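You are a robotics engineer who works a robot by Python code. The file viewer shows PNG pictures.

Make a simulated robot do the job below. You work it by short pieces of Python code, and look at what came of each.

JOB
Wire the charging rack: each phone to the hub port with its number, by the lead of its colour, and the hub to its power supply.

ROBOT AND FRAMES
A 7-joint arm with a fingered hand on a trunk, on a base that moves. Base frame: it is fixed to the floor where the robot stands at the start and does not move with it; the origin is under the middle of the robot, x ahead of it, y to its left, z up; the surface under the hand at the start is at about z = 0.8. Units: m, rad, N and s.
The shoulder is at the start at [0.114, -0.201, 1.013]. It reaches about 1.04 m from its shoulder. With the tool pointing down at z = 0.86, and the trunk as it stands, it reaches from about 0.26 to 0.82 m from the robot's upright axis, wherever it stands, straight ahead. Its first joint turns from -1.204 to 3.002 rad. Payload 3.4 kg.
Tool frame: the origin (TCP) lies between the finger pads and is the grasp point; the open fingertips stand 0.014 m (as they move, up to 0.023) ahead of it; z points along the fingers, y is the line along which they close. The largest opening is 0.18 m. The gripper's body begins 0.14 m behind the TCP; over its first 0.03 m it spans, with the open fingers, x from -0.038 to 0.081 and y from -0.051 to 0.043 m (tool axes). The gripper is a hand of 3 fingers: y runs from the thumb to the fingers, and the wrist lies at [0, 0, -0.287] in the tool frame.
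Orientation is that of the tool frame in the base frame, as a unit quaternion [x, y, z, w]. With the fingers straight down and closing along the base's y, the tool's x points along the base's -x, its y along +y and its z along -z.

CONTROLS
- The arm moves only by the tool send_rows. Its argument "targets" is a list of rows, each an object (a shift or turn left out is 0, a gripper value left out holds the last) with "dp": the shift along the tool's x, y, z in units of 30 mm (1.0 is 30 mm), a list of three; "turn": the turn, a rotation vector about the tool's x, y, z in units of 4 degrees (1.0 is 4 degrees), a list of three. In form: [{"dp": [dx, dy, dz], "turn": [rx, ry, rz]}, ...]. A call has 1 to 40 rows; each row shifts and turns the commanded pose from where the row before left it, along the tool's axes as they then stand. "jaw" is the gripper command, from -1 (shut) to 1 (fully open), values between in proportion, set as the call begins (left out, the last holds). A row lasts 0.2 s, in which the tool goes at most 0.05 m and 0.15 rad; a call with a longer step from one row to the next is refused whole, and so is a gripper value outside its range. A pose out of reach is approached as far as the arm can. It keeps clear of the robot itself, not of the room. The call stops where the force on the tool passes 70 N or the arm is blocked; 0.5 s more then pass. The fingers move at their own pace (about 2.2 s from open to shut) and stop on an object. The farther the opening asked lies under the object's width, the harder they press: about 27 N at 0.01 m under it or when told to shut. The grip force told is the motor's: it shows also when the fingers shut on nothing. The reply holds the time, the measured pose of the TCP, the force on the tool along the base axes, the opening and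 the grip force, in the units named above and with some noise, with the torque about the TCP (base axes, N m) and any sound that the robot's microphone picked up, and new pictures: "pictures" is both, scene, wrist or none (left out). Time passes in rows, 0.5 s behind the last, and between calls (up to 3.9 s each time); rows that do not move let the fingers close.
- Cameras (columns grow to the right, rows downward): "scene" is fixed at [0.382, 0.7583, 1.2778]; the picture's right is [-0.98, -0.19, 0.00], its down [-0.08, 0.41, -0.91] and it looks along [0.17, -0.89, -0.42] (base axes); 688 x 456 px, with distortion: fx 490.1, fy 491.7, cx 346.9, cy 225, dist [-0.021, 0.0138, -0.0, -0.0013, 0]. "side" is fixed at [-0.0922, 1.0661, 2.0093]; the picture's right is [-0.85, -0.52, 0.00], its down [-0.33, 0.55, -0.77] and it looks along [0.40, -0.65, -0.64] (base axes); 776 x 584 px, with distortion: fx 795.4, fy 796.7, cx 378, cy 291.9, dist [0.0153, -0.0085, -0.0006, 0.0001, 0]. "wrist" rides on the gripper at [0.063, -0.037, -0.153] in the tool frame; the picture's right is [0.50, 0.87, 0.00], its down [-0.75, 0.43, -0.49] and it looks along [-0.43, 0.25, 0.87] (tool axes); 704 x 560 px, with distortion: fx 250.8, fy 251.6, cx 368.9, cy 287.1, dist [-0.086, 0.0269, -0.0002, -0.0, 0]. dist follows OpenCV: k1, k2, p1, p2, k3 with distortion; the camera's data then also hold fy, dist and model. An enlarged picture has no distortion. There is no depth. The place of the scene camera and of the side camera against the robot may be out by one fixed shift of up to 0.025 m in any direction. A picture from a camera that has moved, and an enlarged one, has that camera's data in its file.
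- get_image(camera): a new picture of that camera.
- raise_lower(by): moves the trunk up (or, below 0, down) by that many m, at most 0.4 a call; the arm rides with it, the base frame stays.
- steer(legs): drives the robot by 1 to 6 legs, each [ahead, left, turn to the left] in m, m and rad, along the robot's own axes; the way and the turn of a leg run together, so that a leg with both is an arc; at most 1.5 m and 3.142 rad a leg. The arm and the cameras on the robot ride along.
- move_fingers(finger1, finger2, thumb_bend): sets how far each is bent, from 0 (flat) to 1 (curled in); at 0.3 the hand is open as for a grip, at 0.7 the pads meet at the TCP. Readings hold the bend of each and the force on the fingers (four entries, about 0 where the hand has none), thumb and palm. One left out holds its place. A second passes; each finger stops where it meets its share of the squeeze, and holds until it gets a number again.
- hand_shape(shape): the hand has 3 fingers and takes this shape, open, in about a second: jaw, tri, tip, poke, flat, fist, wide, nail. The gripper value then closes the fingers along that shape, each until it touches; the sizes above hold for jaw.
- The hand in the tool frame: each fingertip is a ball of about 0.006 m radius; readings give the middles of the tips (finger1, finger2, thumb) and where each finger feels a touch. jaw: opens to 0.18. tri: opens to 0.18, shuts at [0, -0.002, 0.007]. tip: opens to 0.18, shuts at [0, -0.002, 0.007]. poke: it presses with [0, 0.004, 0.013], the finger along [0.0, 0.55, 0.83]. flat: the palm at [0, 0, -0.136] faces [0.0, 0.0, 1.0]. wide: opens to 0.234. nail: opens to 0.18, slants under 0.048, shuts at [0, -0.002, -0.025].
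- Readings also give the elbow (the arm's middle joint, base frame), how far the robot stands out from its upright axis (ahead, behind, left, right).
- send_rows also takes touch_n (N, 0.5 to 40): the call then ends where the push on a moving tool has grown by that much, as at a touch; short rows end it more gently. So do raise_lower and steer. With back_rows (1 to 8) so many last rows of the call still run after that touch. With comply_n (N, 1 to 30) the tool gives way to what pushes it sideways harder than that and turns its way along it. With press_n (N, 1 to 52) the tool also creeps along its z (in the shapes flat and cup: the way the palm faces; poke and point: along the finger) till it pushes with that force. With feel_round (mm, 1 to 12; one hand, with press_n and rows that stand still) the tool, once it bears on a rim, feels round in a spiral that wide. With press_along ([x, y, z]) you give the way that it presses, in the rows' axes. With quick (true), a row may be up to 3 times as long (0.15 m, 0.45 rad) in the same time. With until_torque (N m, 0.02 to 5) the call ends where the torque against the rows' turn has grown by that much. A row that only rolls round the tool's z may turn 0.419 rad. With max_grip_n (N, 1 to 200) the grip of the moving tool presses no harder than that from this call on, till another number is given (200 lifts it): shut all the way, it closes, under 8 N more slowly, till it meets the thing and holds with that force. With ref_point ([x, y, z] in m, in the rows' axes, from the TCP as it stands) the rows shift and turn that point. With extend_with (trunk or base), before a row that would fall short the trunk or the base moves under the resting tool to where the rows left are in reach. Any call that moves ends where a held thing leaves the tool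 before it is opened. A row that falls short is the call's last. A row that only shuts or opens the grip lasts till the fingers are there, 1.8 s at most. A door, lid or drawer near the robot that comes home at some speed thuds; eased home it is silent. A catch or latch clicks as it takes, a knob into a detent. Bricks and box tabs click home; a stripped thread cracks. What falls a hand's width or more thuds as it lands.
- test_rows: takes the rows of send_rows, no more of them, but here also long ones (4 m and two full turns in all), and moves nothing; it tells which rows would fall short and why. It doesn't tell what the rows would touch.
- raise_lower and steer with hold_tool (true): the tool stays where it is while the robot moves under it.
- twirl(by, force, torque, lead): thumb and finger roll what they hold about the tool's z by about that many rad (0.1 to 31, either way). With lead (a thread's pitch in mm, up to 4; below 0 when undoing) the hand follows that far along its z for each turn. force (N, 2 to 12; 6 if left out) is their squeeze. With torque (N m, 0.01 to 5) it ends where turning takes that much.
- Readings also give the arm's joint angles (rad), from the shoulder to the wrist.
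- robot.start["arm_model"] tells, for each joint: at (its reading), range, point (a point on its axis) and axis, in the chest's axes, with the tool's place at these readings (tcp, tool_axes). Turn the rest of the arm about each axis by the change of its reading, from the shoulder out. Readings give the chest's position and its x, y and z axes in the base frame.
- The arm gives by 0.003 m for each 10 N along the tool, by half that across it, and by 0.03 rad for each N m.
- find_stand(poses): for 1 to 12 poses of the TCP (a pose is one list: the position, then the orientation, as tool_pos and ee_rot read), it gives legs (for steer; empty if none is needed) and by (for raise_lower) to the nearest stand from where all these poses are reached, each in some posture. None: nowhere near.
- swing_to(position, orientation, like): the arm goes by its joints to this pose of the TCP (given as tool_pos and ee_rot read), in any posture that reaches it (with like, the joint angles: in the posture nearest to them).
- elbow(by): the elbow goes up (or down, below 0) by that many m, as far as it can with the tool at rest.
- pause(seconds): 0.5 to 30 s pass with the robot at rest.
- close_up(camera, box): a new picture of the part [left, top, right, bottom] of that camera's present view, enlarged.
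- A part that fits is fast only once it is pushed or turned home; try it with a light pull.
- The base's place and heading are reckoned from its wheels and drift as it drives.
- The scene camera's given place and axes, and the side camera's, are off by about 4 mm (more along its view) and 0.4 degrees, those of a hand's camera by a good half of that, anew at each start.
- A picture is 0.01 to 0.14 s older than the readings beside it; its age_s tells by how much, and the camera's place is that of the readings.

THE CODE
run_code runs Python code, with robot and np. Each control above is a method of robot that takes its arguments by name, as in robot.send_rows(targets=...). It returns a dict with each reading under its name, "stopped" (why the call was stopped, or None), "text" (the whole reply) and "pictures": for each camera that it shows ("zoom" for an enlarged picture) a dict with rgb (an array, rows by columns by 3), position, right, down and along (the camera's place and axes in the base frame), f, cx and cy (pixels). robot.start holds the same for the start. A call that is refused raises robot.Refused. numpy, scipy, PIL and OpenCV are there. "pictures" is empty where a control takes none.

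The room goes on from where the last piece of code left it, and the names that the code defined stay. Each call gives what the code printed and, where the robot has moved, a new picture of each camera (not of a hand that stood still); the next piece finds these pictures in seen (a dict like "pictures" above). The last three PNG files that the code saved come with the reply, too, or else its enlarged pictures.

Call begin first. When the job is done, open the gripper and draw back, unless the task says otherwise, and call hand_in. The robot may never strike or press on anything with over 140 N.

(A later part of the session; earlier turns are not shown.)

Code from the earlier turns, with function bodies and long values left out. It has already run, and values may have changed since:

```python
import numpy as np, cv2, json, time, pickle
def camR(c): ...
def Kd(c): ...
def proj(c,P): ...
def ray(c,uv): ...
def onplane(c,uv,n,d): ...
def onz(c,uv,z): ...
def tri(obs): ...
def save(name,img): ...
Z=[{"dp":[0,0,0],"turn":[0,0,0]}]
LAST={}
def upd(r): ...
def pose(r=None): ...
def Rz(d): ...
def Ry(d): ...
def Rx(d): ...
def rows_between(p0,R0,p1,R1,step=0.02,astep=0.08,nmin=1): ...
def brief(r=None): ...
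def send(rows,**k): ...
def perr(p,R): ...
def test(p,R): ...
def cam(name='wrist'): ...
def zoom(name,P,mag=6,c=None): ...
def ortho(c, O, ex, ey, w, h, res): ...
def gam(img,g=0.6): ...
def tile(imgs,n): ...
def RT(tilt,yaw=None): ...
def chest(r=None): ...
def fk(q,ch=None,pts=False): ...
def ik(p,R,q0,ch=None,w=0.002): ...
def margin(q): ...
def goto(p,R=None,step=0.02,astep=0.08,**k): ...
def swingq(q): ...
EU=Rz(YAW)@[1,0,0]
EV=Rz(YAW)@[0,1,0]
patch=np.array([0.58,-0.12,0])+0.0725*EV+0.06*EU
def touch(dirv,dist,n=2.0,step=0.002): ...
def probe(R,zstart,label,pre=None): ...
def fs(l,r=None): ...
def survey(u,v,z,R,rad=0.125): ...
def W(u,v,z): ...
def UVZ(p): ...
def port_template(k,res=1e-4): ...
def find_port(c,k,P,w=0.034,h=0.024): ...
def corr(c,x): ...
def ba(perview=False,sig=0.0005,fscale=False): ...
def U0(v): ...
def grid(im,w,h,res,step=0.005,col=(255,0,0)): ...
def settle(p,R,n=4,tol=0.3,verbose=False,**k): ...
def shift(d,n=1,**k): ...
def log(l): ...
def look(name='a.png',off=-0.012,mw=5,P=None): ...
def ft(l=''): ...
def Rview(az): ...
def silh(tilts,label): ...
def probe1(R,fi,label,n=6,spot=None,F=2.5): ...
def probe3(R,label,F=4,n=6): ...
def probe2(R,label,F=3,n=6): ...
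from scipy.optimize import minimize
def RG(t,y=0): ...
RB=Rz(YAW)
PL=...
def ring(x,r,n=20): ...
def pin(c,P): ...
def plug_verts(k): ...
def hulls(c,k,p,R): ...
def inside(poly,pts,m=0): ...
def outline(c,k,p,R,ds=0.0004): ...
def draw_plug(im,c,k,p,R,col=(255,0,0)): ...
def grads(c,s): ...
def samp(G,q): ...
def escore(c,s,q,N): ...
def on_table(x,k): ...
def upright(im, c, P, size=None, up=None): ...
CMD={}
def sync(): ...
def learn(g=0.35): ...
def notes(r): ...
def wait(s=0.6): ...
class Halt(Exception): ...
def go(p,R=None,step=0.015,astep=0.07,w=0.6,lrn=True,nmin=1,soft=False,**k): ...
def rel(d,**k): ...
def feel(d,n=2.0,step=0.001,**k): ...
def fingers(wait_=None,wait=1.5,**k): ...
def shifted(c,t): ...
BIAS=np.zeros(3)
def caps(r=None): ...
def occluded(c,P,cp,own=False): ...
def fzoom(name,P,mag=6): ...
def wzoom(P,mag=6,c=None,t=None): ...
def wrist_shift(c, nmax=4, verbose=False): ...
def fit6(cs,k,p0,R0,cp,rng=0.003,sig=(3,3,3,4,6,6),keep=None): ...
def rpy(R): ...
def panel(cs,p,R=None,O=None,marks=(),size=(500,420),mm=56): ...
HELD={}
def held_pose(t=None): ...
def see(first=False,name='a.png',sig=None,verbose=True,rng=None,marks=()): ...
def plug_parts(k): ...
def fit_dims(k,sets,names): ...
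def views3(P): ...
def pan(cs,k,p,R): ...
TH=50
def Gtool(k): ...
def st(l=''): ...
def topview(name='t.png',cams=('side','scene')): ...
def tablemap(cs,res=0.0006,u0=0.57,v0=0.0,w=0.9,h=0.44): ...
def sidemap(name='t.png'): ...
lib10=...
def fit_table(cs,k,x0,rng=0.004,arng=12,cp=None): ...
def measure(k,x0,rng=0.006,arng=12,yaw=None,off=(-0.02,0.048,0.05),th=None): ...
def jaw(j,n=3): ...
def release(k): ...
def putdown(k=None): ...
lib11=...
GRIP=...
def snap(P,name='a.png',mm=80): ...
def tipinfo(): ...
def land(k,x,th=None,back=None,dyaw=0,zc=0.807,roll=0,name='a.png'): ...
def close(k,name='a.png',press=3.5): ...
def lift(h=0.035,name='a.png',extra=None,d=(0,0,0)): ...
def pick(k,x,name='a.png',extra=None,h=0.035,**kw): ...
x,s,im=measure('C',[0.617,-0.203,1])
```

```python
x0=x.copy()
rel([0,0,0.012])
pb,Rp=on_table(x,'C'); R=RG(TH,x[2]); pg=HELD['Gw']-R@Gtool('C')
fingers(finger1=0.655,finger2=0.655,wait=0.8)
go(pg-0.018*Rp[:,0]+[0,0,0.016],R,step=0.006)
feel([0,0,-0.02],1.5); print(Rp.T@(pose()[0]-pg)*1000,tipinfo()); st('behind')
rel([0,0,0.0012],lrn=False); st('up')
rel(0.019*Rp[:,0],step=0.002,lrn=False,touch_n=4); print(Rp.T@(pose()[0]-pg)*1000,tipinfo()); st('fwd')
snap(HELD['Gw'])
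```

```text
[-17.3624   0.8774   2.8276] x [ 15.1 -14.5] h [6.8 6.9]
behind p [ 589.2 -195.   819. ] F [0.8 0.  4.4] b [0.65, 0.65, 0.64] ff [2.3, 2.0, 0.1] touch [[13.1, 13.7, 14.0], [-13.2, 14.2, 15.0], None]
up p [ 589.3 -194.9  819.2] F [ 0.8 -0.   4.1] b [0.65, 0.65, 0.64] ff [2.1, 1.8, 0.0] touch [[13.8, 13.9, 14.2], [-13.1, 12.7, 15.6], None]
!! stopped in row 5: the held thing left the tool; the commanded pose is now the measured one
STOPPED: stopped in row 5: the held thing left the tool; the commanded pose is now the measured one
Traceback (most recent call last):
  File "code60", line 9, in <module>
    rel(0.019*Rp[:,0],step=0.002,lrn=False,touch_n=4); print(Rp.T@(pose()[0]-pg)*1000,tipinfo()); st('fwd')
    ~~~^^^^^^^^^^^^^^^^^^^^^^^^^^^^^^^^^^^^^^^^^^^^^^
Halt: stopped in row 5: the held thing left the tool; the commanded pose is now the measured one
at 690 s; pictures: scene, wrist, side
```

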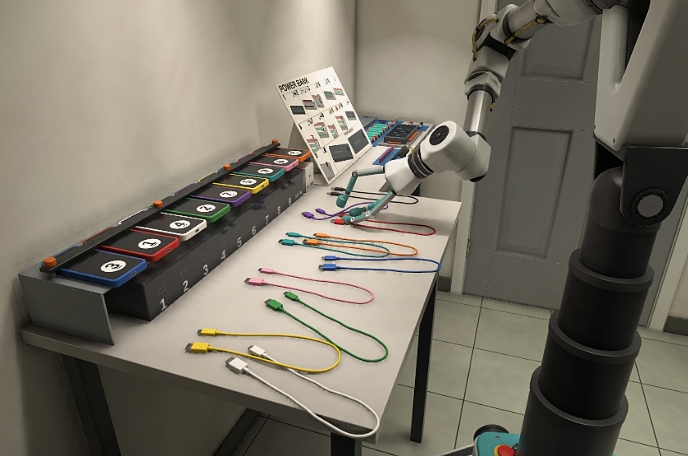

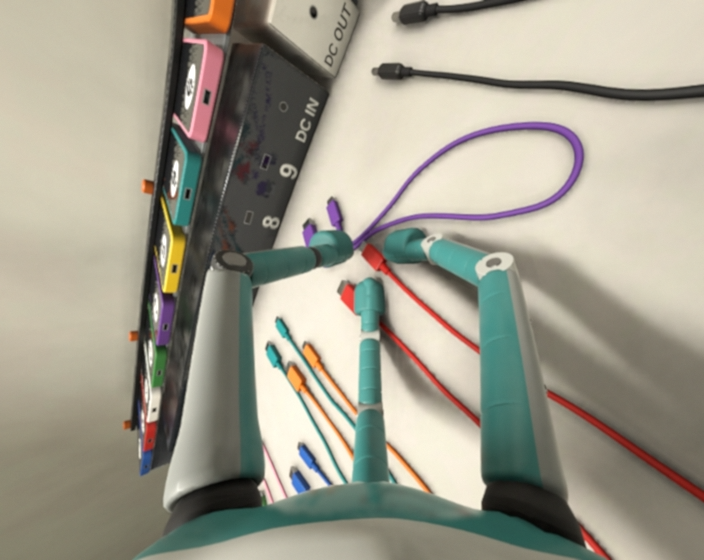

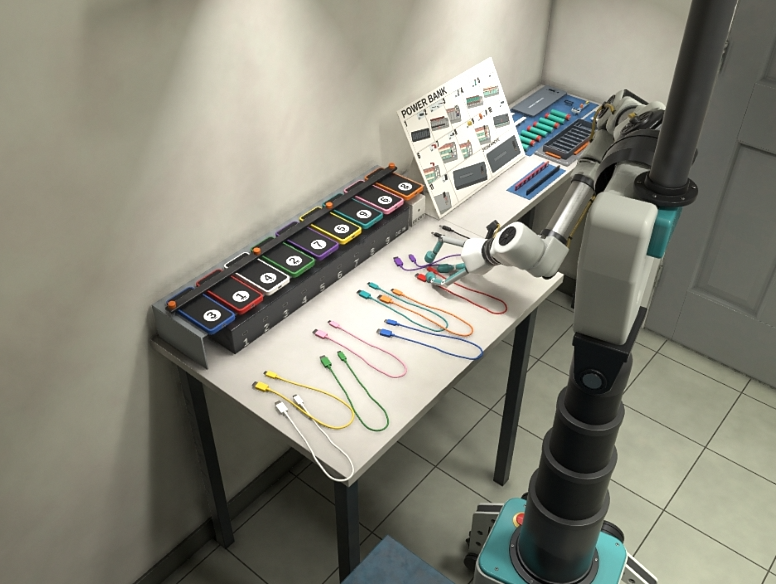

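```python
lib12 = r'''
_go0=go if '_go0' not in globals() else _go0
def go(p,R=None,**k):
    R=CMD['R'] if R is None else R
    for i in range(4):
        try: return _go0(p,R,**{**k,'soft':False})
        except Halt as e:
            if 'held thing left' in str(e) and ('p' not in HELD or k.get('soft')): continue
            if k.get('soft'): return str(e)
            raise
'''
open('/workdir/lib12.py','w').write(lib12); exec(lib12)
print(Rp.T@(pose()[0]-pg)*1000,tipinfo())
go(pg+0.001*Rp[:,0]+[0,0,0.0035],R,step=0.002,lrn=False,touch_n=4); print(Rp.T@(pose()[0]-pg)*1000,tipinfo()); st('fwd')
snap(HELD['Gw'])
```

```text
[-10.8809  -0.8664   2.0276] x [ 14.8 -15.1] h [8.3 5.9]
[-1.0476  2.3016  3.5276] x [ 14.8 -15.1] h [9.8 7.4]
fwd p [ 605.6 -194.9  819.7] F [-0.3 -0.1 -0.4] b [0.65, 0.65, 0.64] ff [0.1, 0.1, 0.1] touch []
at 693 s; pictures: scene, wrist, side, a.png
```

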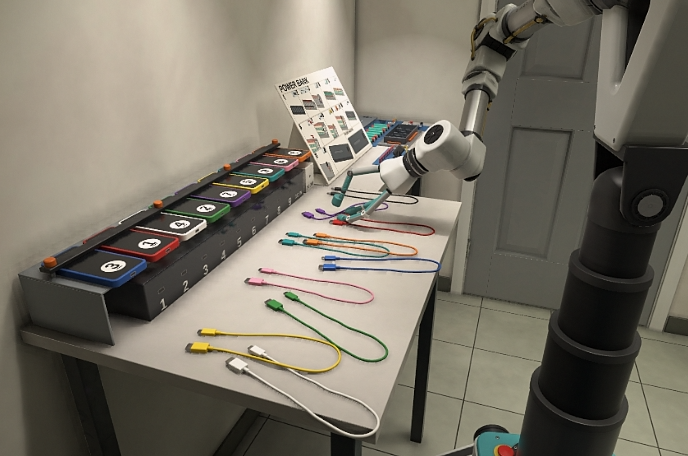

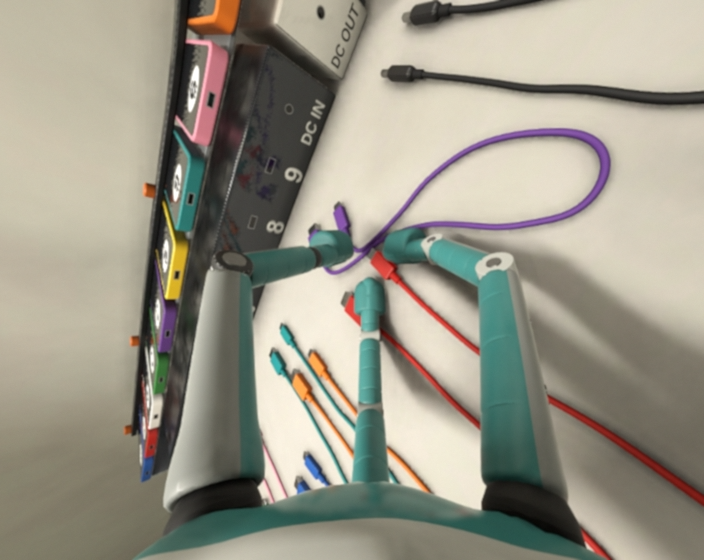

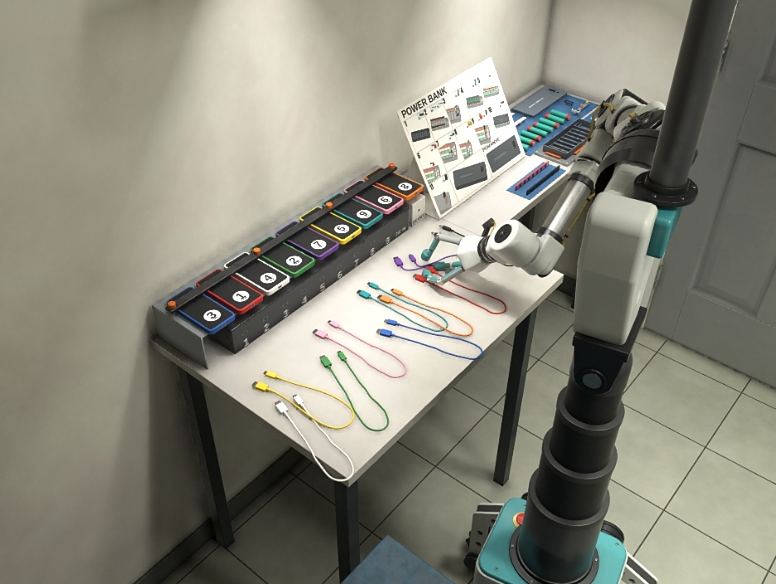

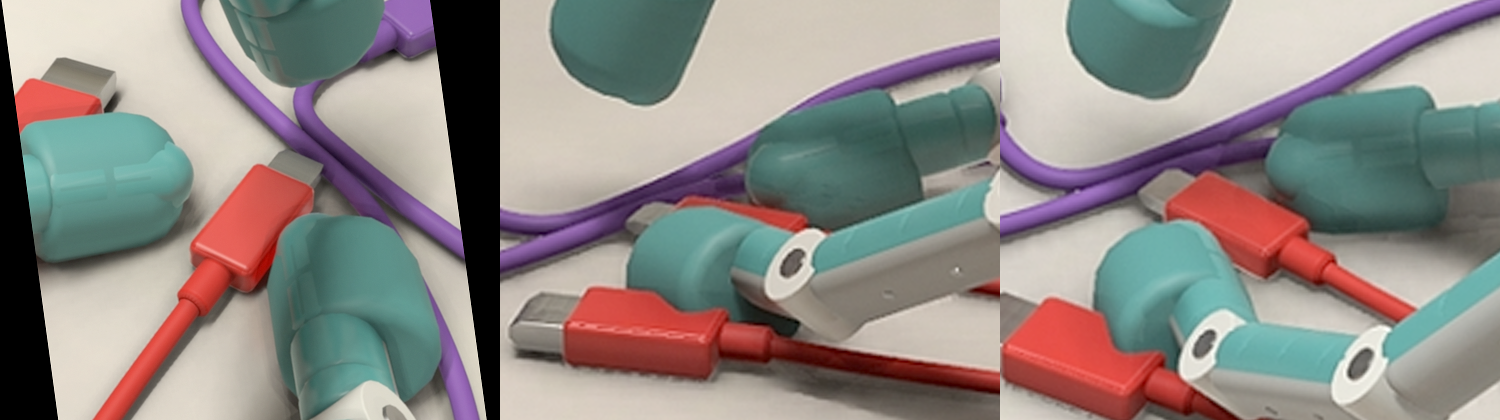

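```python
go(pg+[0,0,0.0035]-0.0005*Rp[:,1],R); print(Rp.T@(pose()[0]-pg)*1000)
fingers(finger1=0.667,finger2=0.667,wait=0.5)
feel([0,0,-0.008],2.5); print(Rp.T@(pose()[0]-pg)*1000,tipinfo()); st('touch')
close('C')
out=lift()
```

```text
[-0.63    0.5507  3.7276]
[0.5096 0.5141 2.5276] x [ 12.  -12.6] h [7.2 7.1]
touch p [ 607.  -196.8  818.7] F [ 1.  -0.7  5.7] b [0.66, 0.66, 0.64] ff [2.3, 3.2, 0.0] touch [[10.1, 12.2, 15.2], [-10.9, 12.4, 15.7], None]
  0.671 x [ 10.6 -11.7] h [8.4 8.6] p [ 605.4 -196.9  818.8] F [ 0.9 -0.1  1.9] b [0.67, 0.67, 0.64] ff [2.1, 3.8, 0.0] touch [[8.2, 10.7, 10.4], [-9.4, 11.7, 12.1], None]
  0.677 x [11.4 -7.9] h [11.8 13.9] p [ 604.1 -193.6  821.8] F [ 0.8  1.  10.4] b [0.67, 0.69, 0.64] ff [0.1, 10.4, 0.0] touch [None, [-6.0, 7.3, 12.7], None]
  0.683 x [ 9.5 -7.8] h [14.4 14.9] p [ 604.  -193.5  821.8] F [-0.   2.  10.1] b [0.68, 0.69, 0.64] ff [0.0, 10.2, 0.0] touch [None, [-5.9, 7.9, 13.3], None]
  squeezed x [ 5.5 -4.9] h [12.1 12.6] p [ 603.5 -195.5  819.5] F [-0.9 -0.5  8.1] b [0.7, 0.7, 0.64] ff [0.0, 9.0, 0.0] touch [None, [-3.9, 5.7, 13.0], None]
Traceback (most recent call last):
  File "code62", line 5, in <module>
    close('C')
    ~~~~~^^^^^
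Halt: bad grip
at 709 s; pictures: scene, wrist, side, a.png
```

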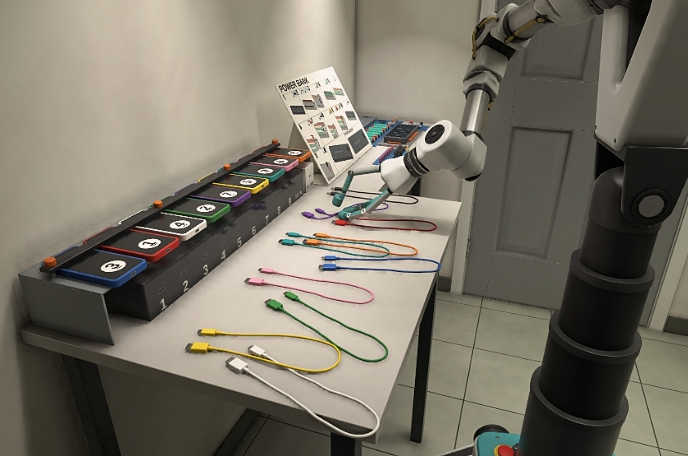

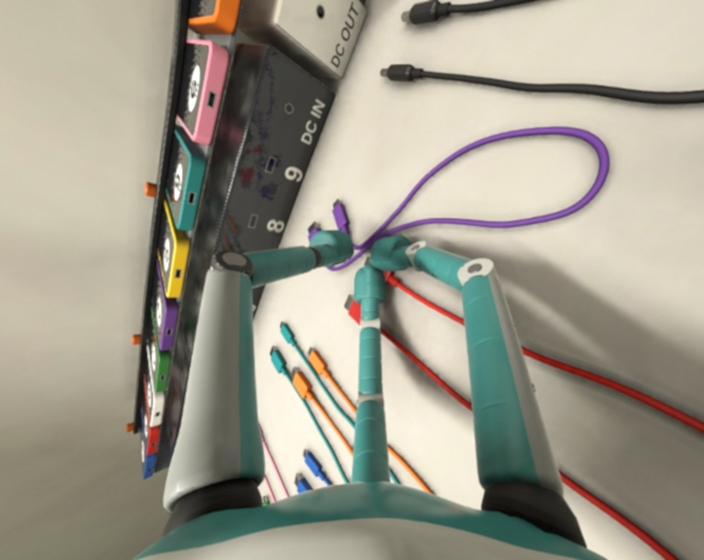

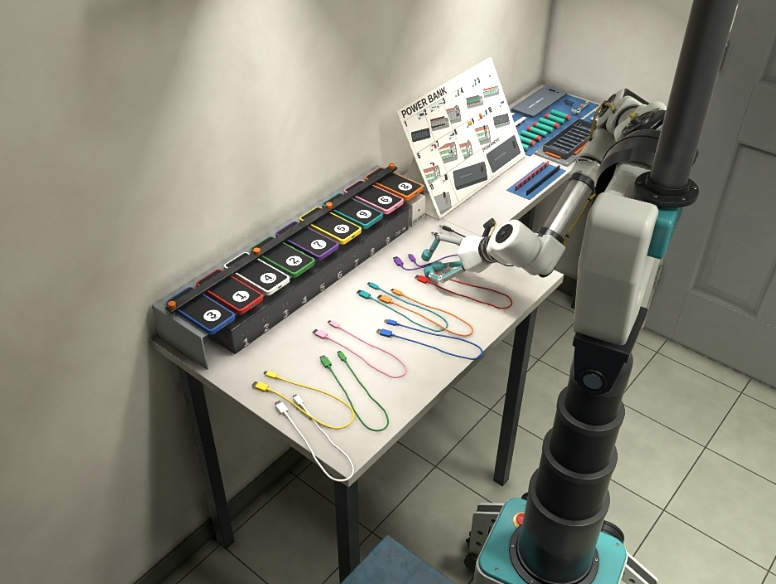

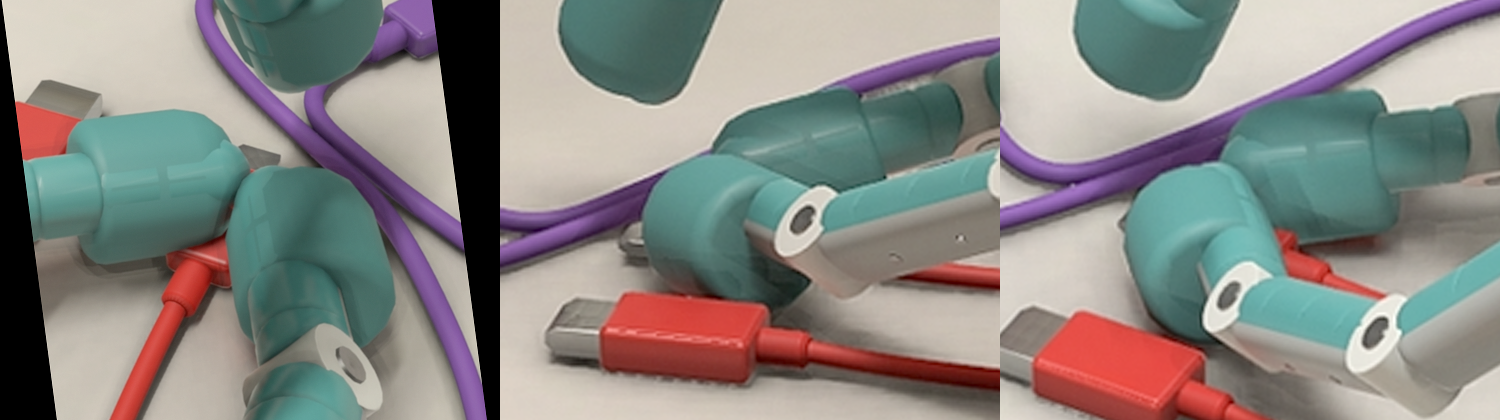

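```python
rel([0,0,0.02],soft=True); jaw(-0.7)
x,s,im=measure('C',[0.619,-0.199,-3]); save('b.png',im)
k='C'; pb,Rp=on_table(x,k); R=RG(52,x[2]); Gw=pb-0.012*Rp[:,0]; Gw[2]=0.807; pg=Gw-R@Gtool(k)
go(pg+[0,0,0.035],R,step=0.01); jaw(-0.83); ft('pre')
go(pg+[0,0,0.011],R,step=0.006)
for i in range(5):
    e=Rp.T@(pose()[0]-pg); print(e*1000)
    if abs(e[0])<0.0013 and abs(e[1])<0.0006: break
    go(pg+[0,0,0.011+0.001*(i%2*2-1)],R)
feel([0,0,-0.016],2.5); print(Rp.T@(pose()[0]-pg)*1000,tipinfo()); ft('touch')
HELD.clear(); HELD.update(k=k,x=x,Gw=Gw,back=0.012,Rp0=R.T@Rp)
snap(Gw)
```

```text
fit C [ 618.1 -191.9    6.6] 0.66
pre p [ 604.9 -193.4  849.7] F [0.2 0.1 0.1] b [0.67, 0.67, 0.66] ff [0.0, 0.0, 0.0, 0.0, 0.0, 0.2] gf 0.0 
    tips [[0.0126, 0.0073, 0.0071], [-0.011, 0.0079, 0.0067], [-0.0006, -0.0137, 0.0072]] touch None
[ 1.379  -0.8128 11.1835]
[ 0.7531 -0.0328  9.4835]
[ 0.9825 -0.9258  0.7835] x [ 12. -12.] h [6.9 7.1]
touch p [ 605.5 -194.3  816.9] F [-0.   0.3  2.6] b [0.67, 0.67, 0.66] ff [2.1, 1.4, 0.1, 0.0, 0.0, 0.0] gf 0.0 
    tips [[0.012, 0.0071, 0.0076], [-0.012, 0.0073, 0.0071], [-0.0006, -0.0137, 0.0072]] touch [[0.0105, 0.0113, 0.0117], [-0.0099, 0.0102, 0.0127], None]
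at 724 s; pictures: scene, wrist, side, b.png, a.png
```

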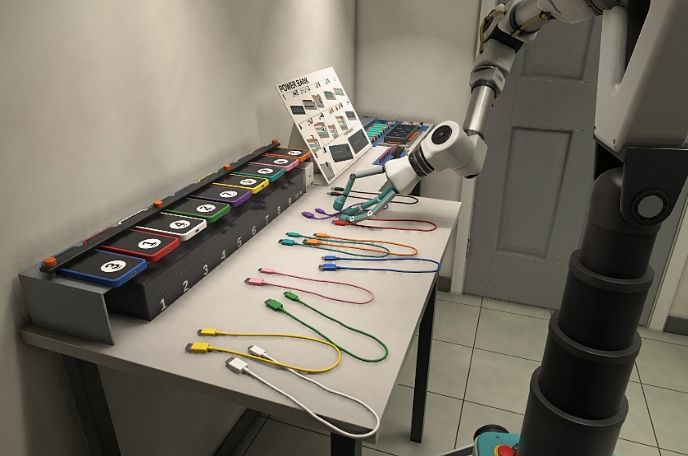

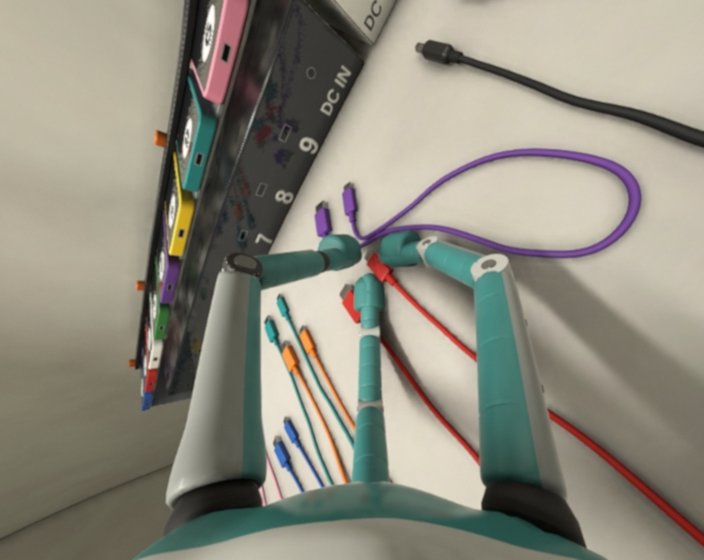

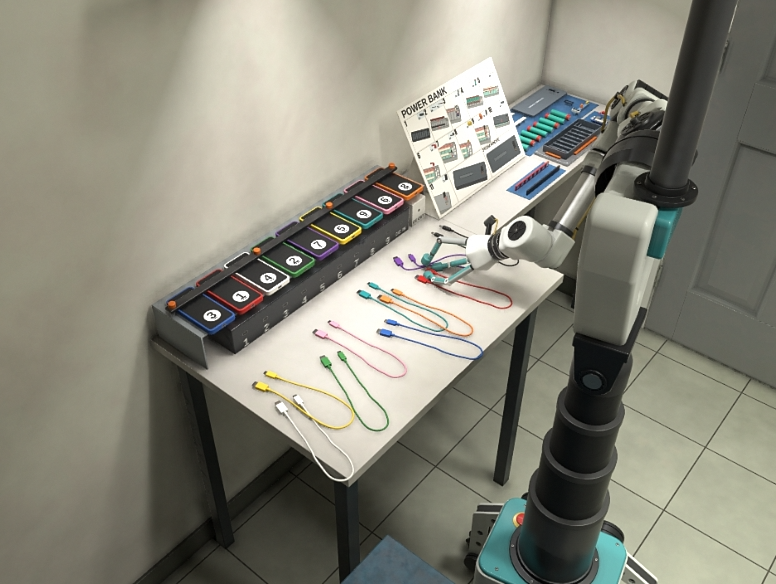

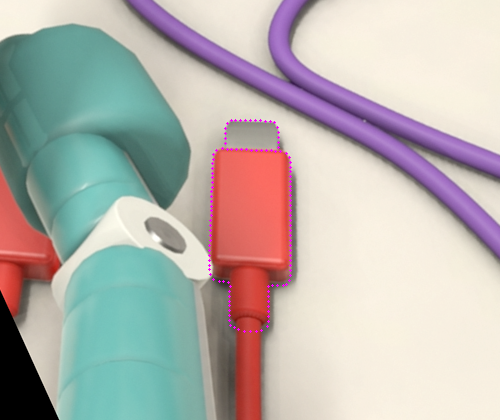

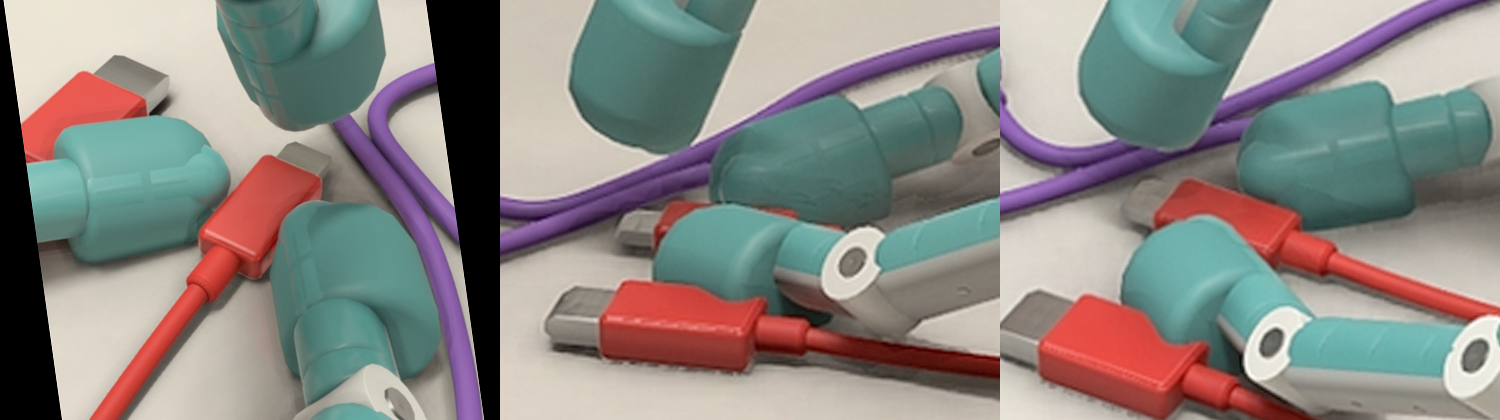

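```python
r=send(Z*4,jaw=-0.93); notes(r); wait(0.5); ft('-0.93'); print(tipinfo(),LAST['grip_width'])
snap(Gw)
```

```text
-0.93 p [ 605.1 -194.2  818.7] F [ 0.6 -0.2  7.2] b [0.69, 0.69, 0.69] ff [3.7, 3.9, 0.0, 0.1, 0.0, 0.0] gf 0.1 
    tips [[0.009, 0.0041, 0.007], [-0.0081, 0.0031, 0.0076], [-0.0001, -0.0087, 0.0079]] touch [[0.0064, 0.0077, 0.0109], [-0.0068, 0.0082, 0.0094], None]
x [ 9.  -8.1] h [11.5 11.9] 0.0052
at 728 s; pictures: scene, wrist, side, a.png
```

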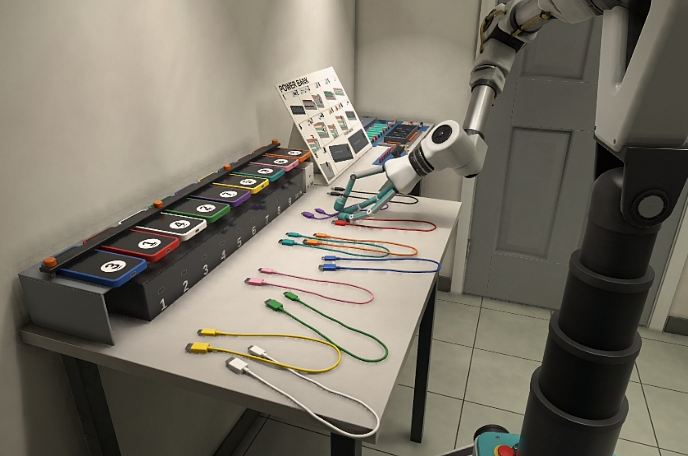

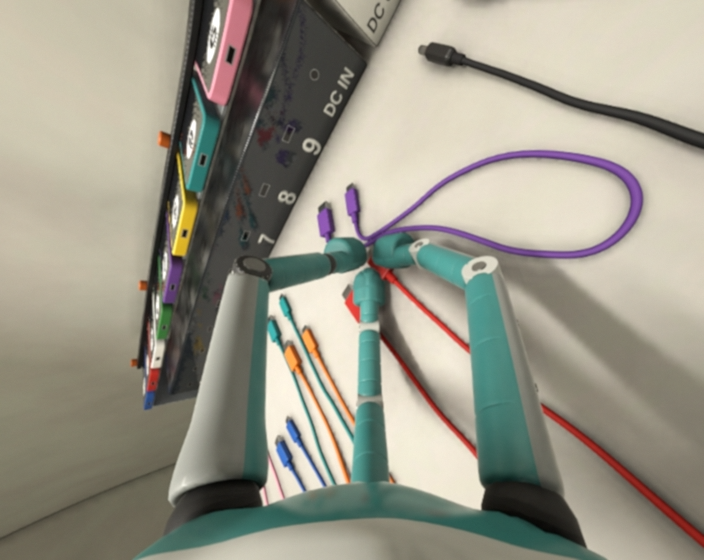

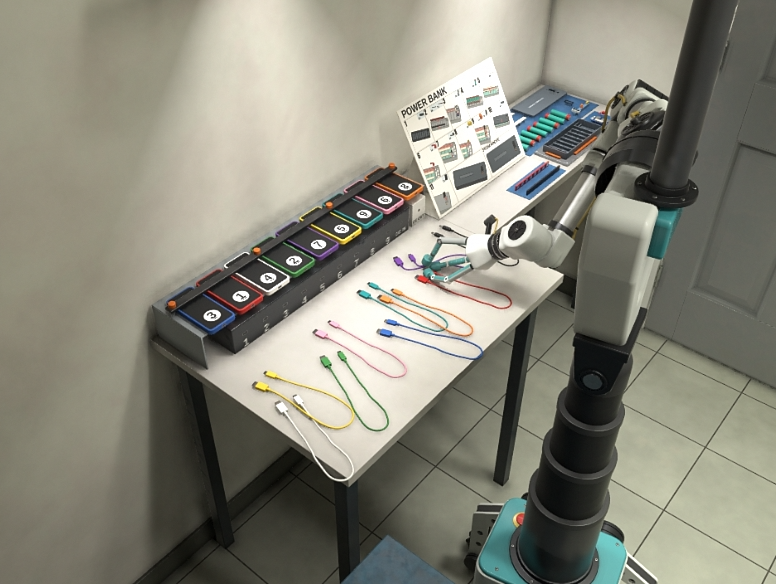

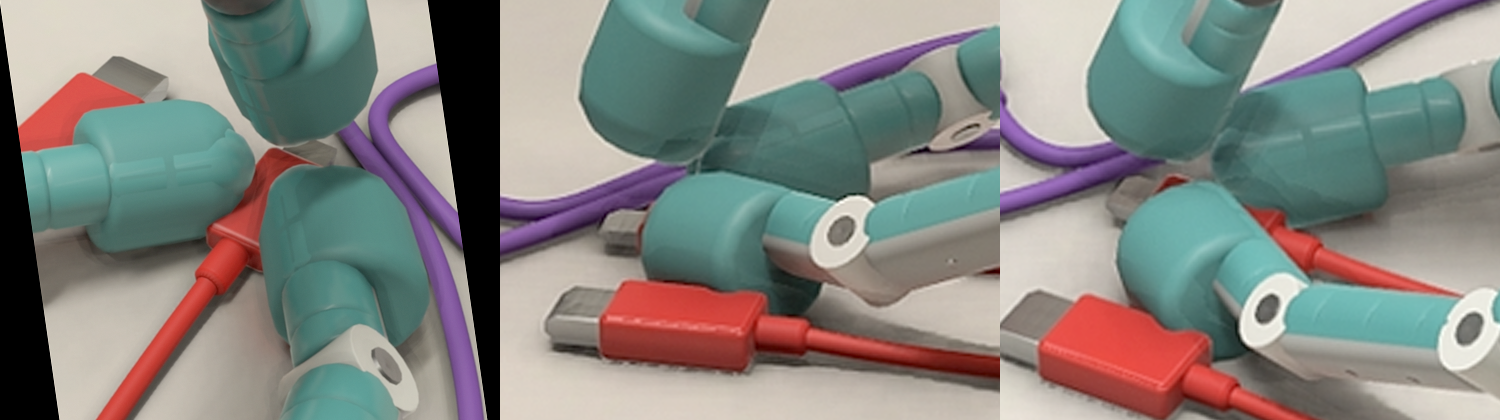

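```python
rel([0,0,0.02],soft=True); jaw(-0.8); HELD.clear()
rel([0,0,0.08])
def drag(fi,label):
    R=RG(50); tip=np.array(LAST['fingertips'])[fi].reshape(-1,3).mean(0); sp=patch+0.02*EU
    go(sp+[0,0,0.90]-R@tip,R); go(sp+[0,0,0.817]-R@tip,R,step=0.01); feel([0,0,-0.02],4)
    out=[]
    for s in (1,1,1,-1,-1,-1):
        r=send(rows_between(CMD['p'],R,CMD['p']+s*0.003*EV,R,0.001)); CMD['p']=CMD['p']+s*0.003*EV
        F=UVZ(r['force']); F2=UVZ(wait(0.5)['mean force']); out.append((np.round(F,1).tolist(),np.round(F2,1).tolist()))
    print(label,out,LAST.get('touch')); rel([0,0,0.05])
drag([0,1],'nails')
upd(robot.hand_shape(shape='poke')); wait(1.5)
drag([2],'ball')
upd(robot.hand_shape(shape='jaw')) if False else None
save('a.png',np.zeros((8,8,3)))
```

```text
nails [([-0.4, -1.7, 2.9], [-0.4, -1.7, 4.4]), ([-0.3, -1.2, 4.2], [-0.5, -1.1, 4.0]), ([-0.9, -1.6, 4.1], [0.0, -1.5, 4.6]), ([0.1, 1.8, 2.5], [-0.2, 0.9, 3.1]), ([0.3, 0.9, 2.9], [0.1, 1.1, 3.4]), ([0.2, 1.2, 3.6], [0.1, 1.3, 2.9])] [[0.0108, 0.0117, 0.0142], [-0.0105, 0.0104, 0.0151], None]
ball [([-0.0, -1.1, 3.4], [0.4, -1.7, 3.8]), ([0.1, -1.7, 2.8], [0.1, -1.1, 2.7]), ([-0.4, -1.3, 3.8], [-0.5, -1.4, 2.4]), ([-0.4, 0.8, 3.9], [-1.0, 1.1, 3.2]), ([-0.1, 2.1, 2.8], [-0.4, 1.3, 2.8]), ([0.2, 1.9, 2.4], [-0.3, 1.4, 3.0])] [None, None, [0.0, 0.0044, 0.0111]]
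at 779 s; pictures: scene, wrist, side, a.png
```

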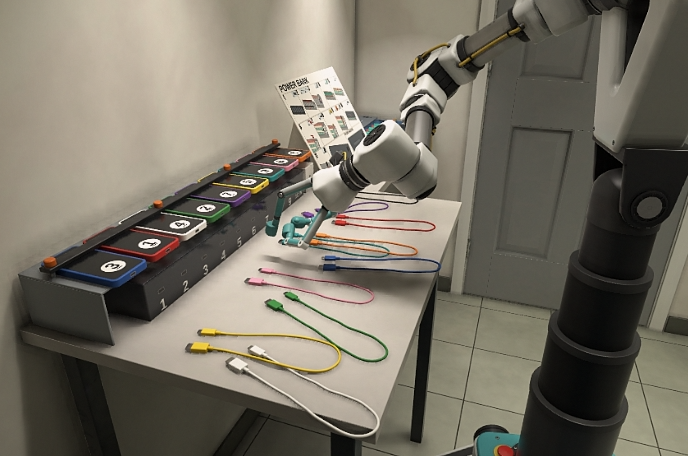

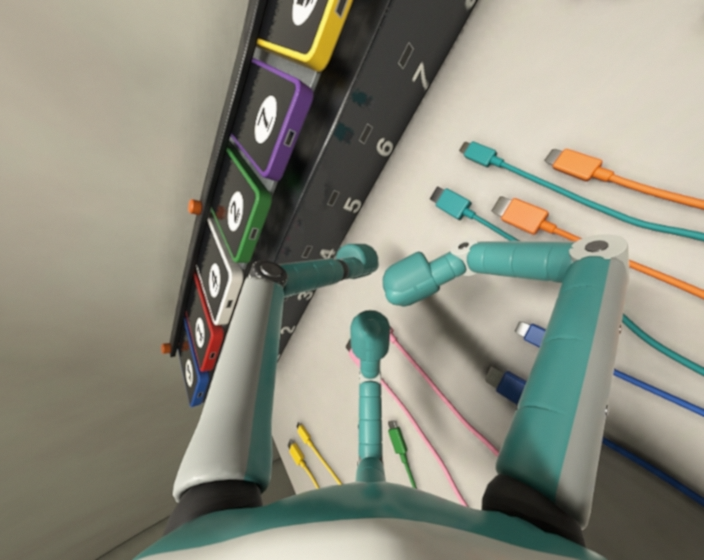

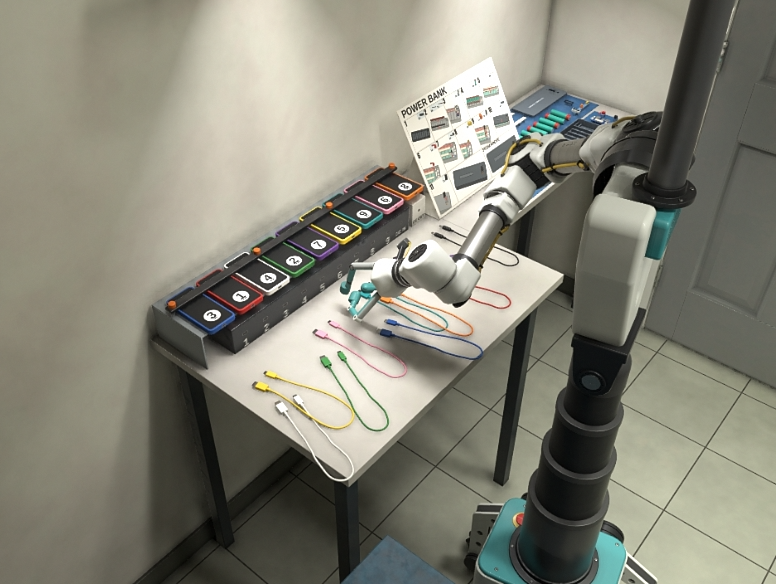

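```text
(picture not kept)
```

```python
rel([0,0,0.04]); upd(robot.hand_shape(shape='jaw')); jaw(-0.7)
lib13 = r'''
def landj(k,x,j,th=50,back=0.013,dyaw=0,hover=None,roll=0,zc=0.807):
    pb,Rp=on_table(x,k); R=RB@Rz(x[2]+dyaw)@Rx(roll)@RB.T@RG(th,0)
    Gw=pb-back*Rp[:,0]; Gw[2]=zc; pg=Gw-BIAS-R@Gtool(k)
    HELD.clear(); HELD.update(k=k,x=x,Gw=Gw,back=back,Rp0=R.T@Rp,pg=pg,Rp=Rp)
    go(pg+[0,0,0.035],R,step=0.01); jaw(j)
    go(pg+[0,0,0.011],R,step=0.006)
    for i in range(5):
        e=Rp.T@(pose()[0]-pg)
        if abs(e[0])<0.0013 and abs(e[1])<0.0007: break
        go(pg+[0,0,0.011+0.001*(i%2*2-1)],R)
    feel([0,0,-0.016],2.5); e=Rp.T@(pose()[0]-pg)*1000; print('  landed',np.round(e,1),tipinfo()); st('  touch')
    return e
'''
open('/workdir/lib13.py','w').write(lib13); exec(lib13)
x,s,im=measure('A',[0.604,0.191,-22]); save('b.png',im)
e=landj('A',x,-0.77,back=0.015)
if e[2]<2.6:
    jaw(-0.87,4); wait(0.5); ft('sq'); print(tipinfo())
snap(HELD['Gw'])
```

```text
fit A [602.  189.7 -22.6] 0.6
  landed [-0.4  0.4  1.4] x [ 14.5 -13.8] h [7.7 7.8]
  touch p [587.3 196.3 818.5] F [0.2 0.4 2.8] b [0.65, 0.66, 0.65] ff [1.1, 2.0, 0.0] touch [[13.1, 10.2, 14.1], [-12.4, 10.4, 14.2], None]
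sq p [587.1 196.5 817.6] F [-0.1  0.1  0.3] b [0.67, 0.67, 0.68] ff [3.8, 4.0, 0.0, 0.0, 0.0, 0.0] gf 0.1 
    tips [[0.0119, 0.0067, 0.0076], [-0.0131, 0.0065, 0.0074], [-0.0007, -0.0117, 0.0079]] touch [[0.0079, 0.0057, 0.0084], [-0.0075, 0.0059, 0.0088], None]
x [ 11.9 -13.1] h [7.9 8.1]
at 802 s; pictures: scene, wrist, side, b.png, a.png
```

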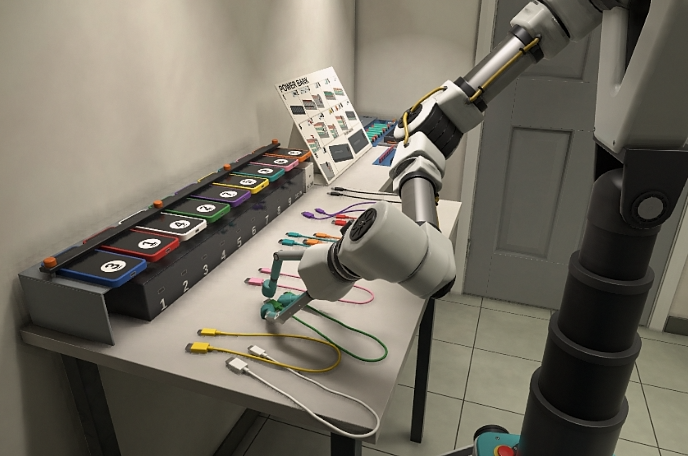

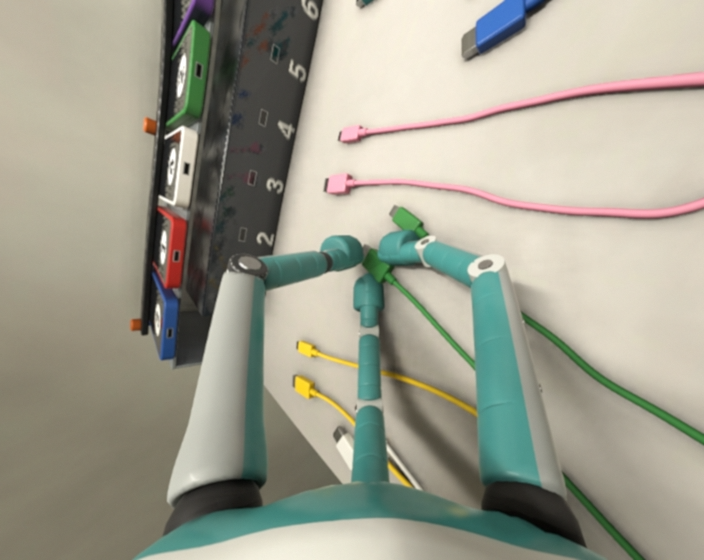

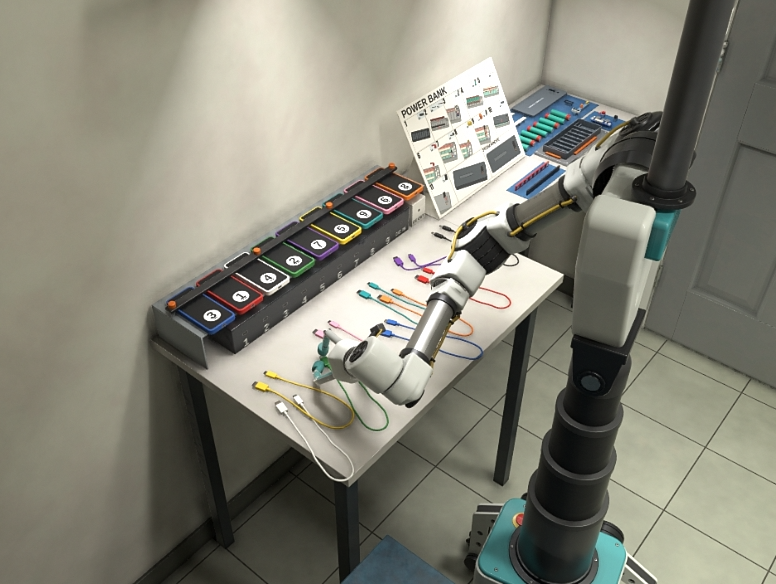

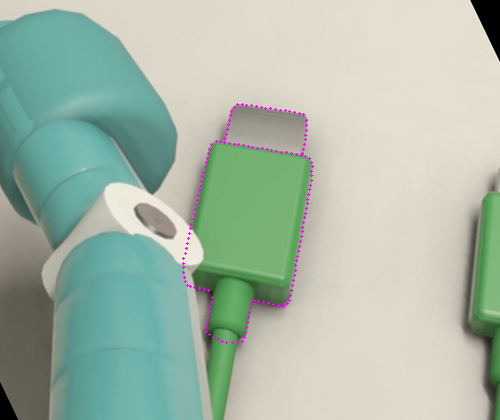

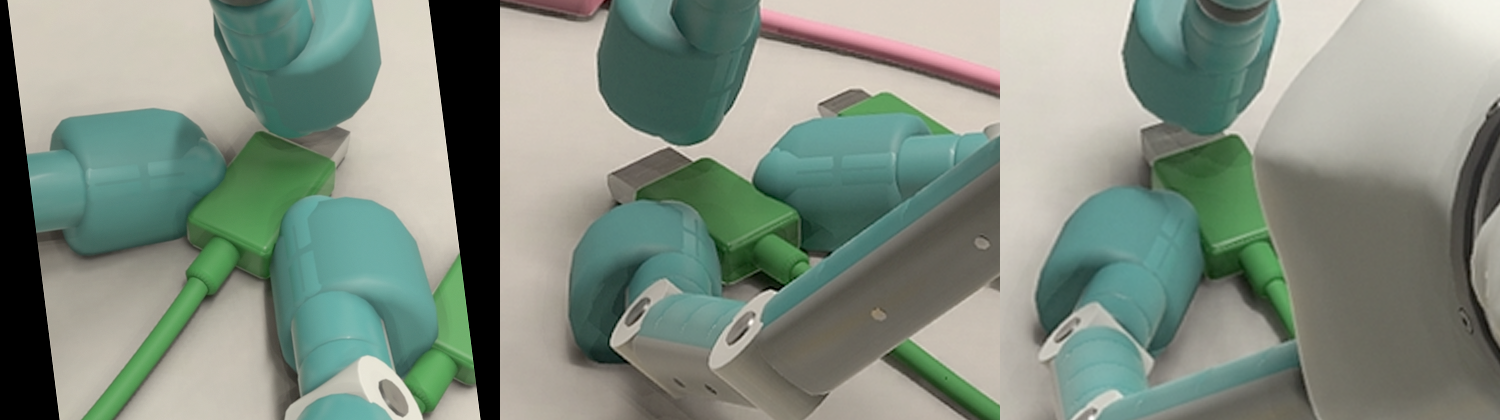

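```python
jaw(-0.96,4); wait(0.5); ft('sq')
out=lift()
```

```text
!! stopped in row 3: the held thing left the tool; the commanded pose is now the measured one
sq p [588.7 195.2 821.7] F [ 0.7 -1.7  3.8] b [0.68, 0.7, 0.69] ff [3.4, 3.1, 0.0, 0.0, 0.1, 0.1] gf 0.0 
    tips [[0.0092, 0.0026, 0.0078], [-0.0054, 0.003, 0.0065], [0.0004, -0.008, 0.0065]] touch [[0.0069, 0.0061, 0.0138], [-0.005, 0.0063, 0.0118], None]
  lifted p [587.2 196.6 854. ] F [ 0.4  0.  -0. ] b [0.69, 0.69, 0.69] ff [0.1, 0.0, 0.0] touch []
Traceback (most recent call last):
  File "code67", line 3, in <module>
    out=lift()
Halt: lost
at 809 s; pictures: scene, wrist, side
```

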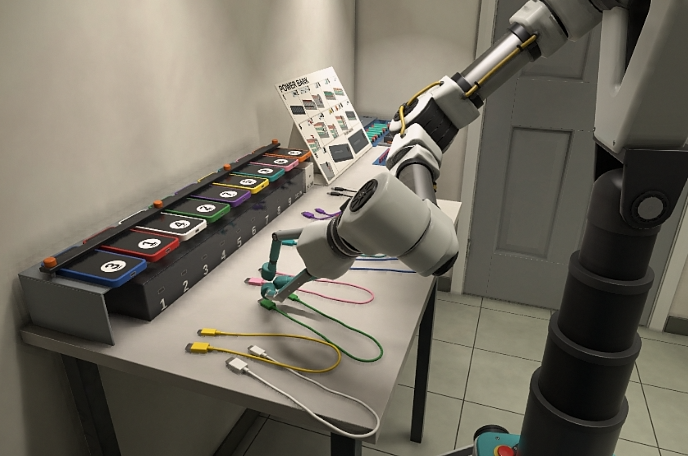

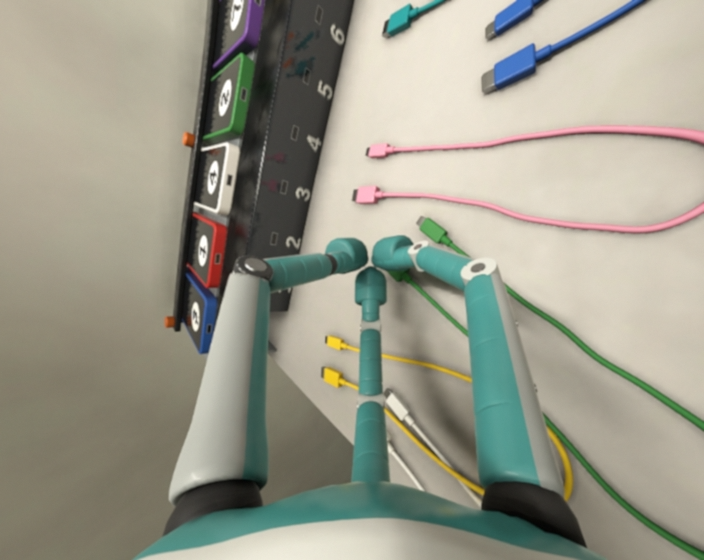

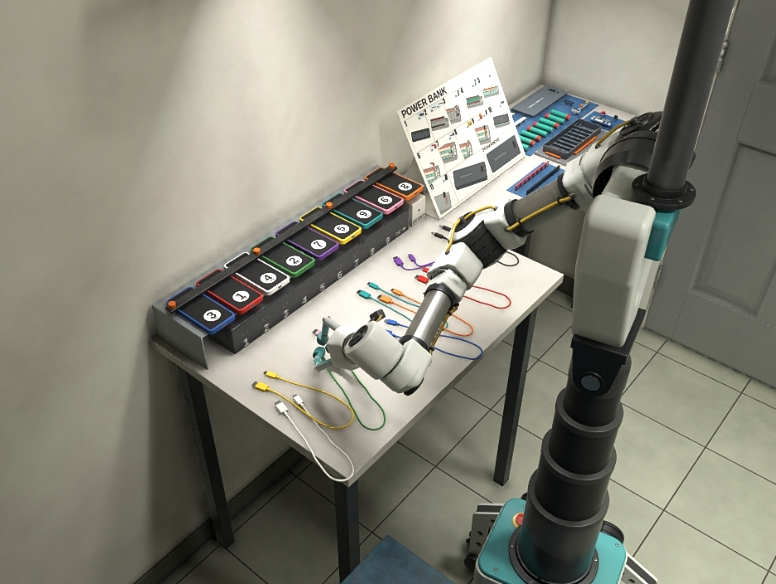

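```python
jaw(-0.7); HELD.clear()
x,s,im=measure('A',[0.603,0.190,-22],rng=0.008,arng=15); save('b.png',im)
e=landj('A',x,-0.795,back=0.014,th=53)
if e[2]<2.6:
    rel([0,0,-0.001],lrn=False); st('preload')
    jaw(-0.86,4); wait(0.5); ft('sq'); print(tipinfo())
    out=lift(0.02)
```

```text
fit A [607.6 193.9 -24.5] 0.35
  landed [-0.2 -1.2  0.3] x [ 13.3 -13.9] h [7.  7.9]
  touch p [593.1 199.2 817.3] F [ 0.7 -0.1  2.4] b [0.66, 0.66, 0.66] ff [1.9, 2.7, 0.0] touch [[11.5, 11.2, 9.8], [-12.2, 11.1, 11.8], None]
preload p [594.3 199.3 817.4] F [-0.4  0.5  4.5] b [0.66, 0.66, 0.66] ff [2.9, 3.1, 0.0] touch [[11.8, 10.6, 9.9], [-13.5, 11.6, 9.8], None]
!! stopped in row 4: the held thing left the tool; the commanded pose is now the measured one
sq p [594.8 200.8 816.1] F [-0.   0.4 -0.2] b [0.68, 0.68, 0.68] ff [5.4, 5.4, 0.0, 0.0, 0.1, 0.1] gf 6.1 
    tips [[0.0125, 0.0017, 0.0059], [-0.0118, 0.0027, 0.0058], [0.0001, -0.0065, 0.0038]] touch [[0.0083, 0.0021, 0.0056], [-0.0073, 0.0034, 0.0062], None]
x [ 12.5 -11.8] h [11.5 10.7]
  lifted p [594.4 199.3 835. ] F [-0.   0.1 -0.4] b [0.67, 0.67, 0.67] ff [5.0, 4.8, 0.0] touch [[7.7, 6.4, 7.6], [-7.7, 5.4, 8.1], None]
  cam shift [0.01 0.3  1.94] ['H3', 'red', 'white', 'H4'] res 0.05
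  plug tip [624.34 189.   821.53] rpy [ -0.    1.5 -24.5] slip [ 5.6  2.7 -1.7] [(128, 0.46), (182, 0.54), (78, 0.59)]
  grip in plug frame [-20.7  -2.7   4.7]
at 831 s; pictures: scene, wrist, side, b.png, a.png
```

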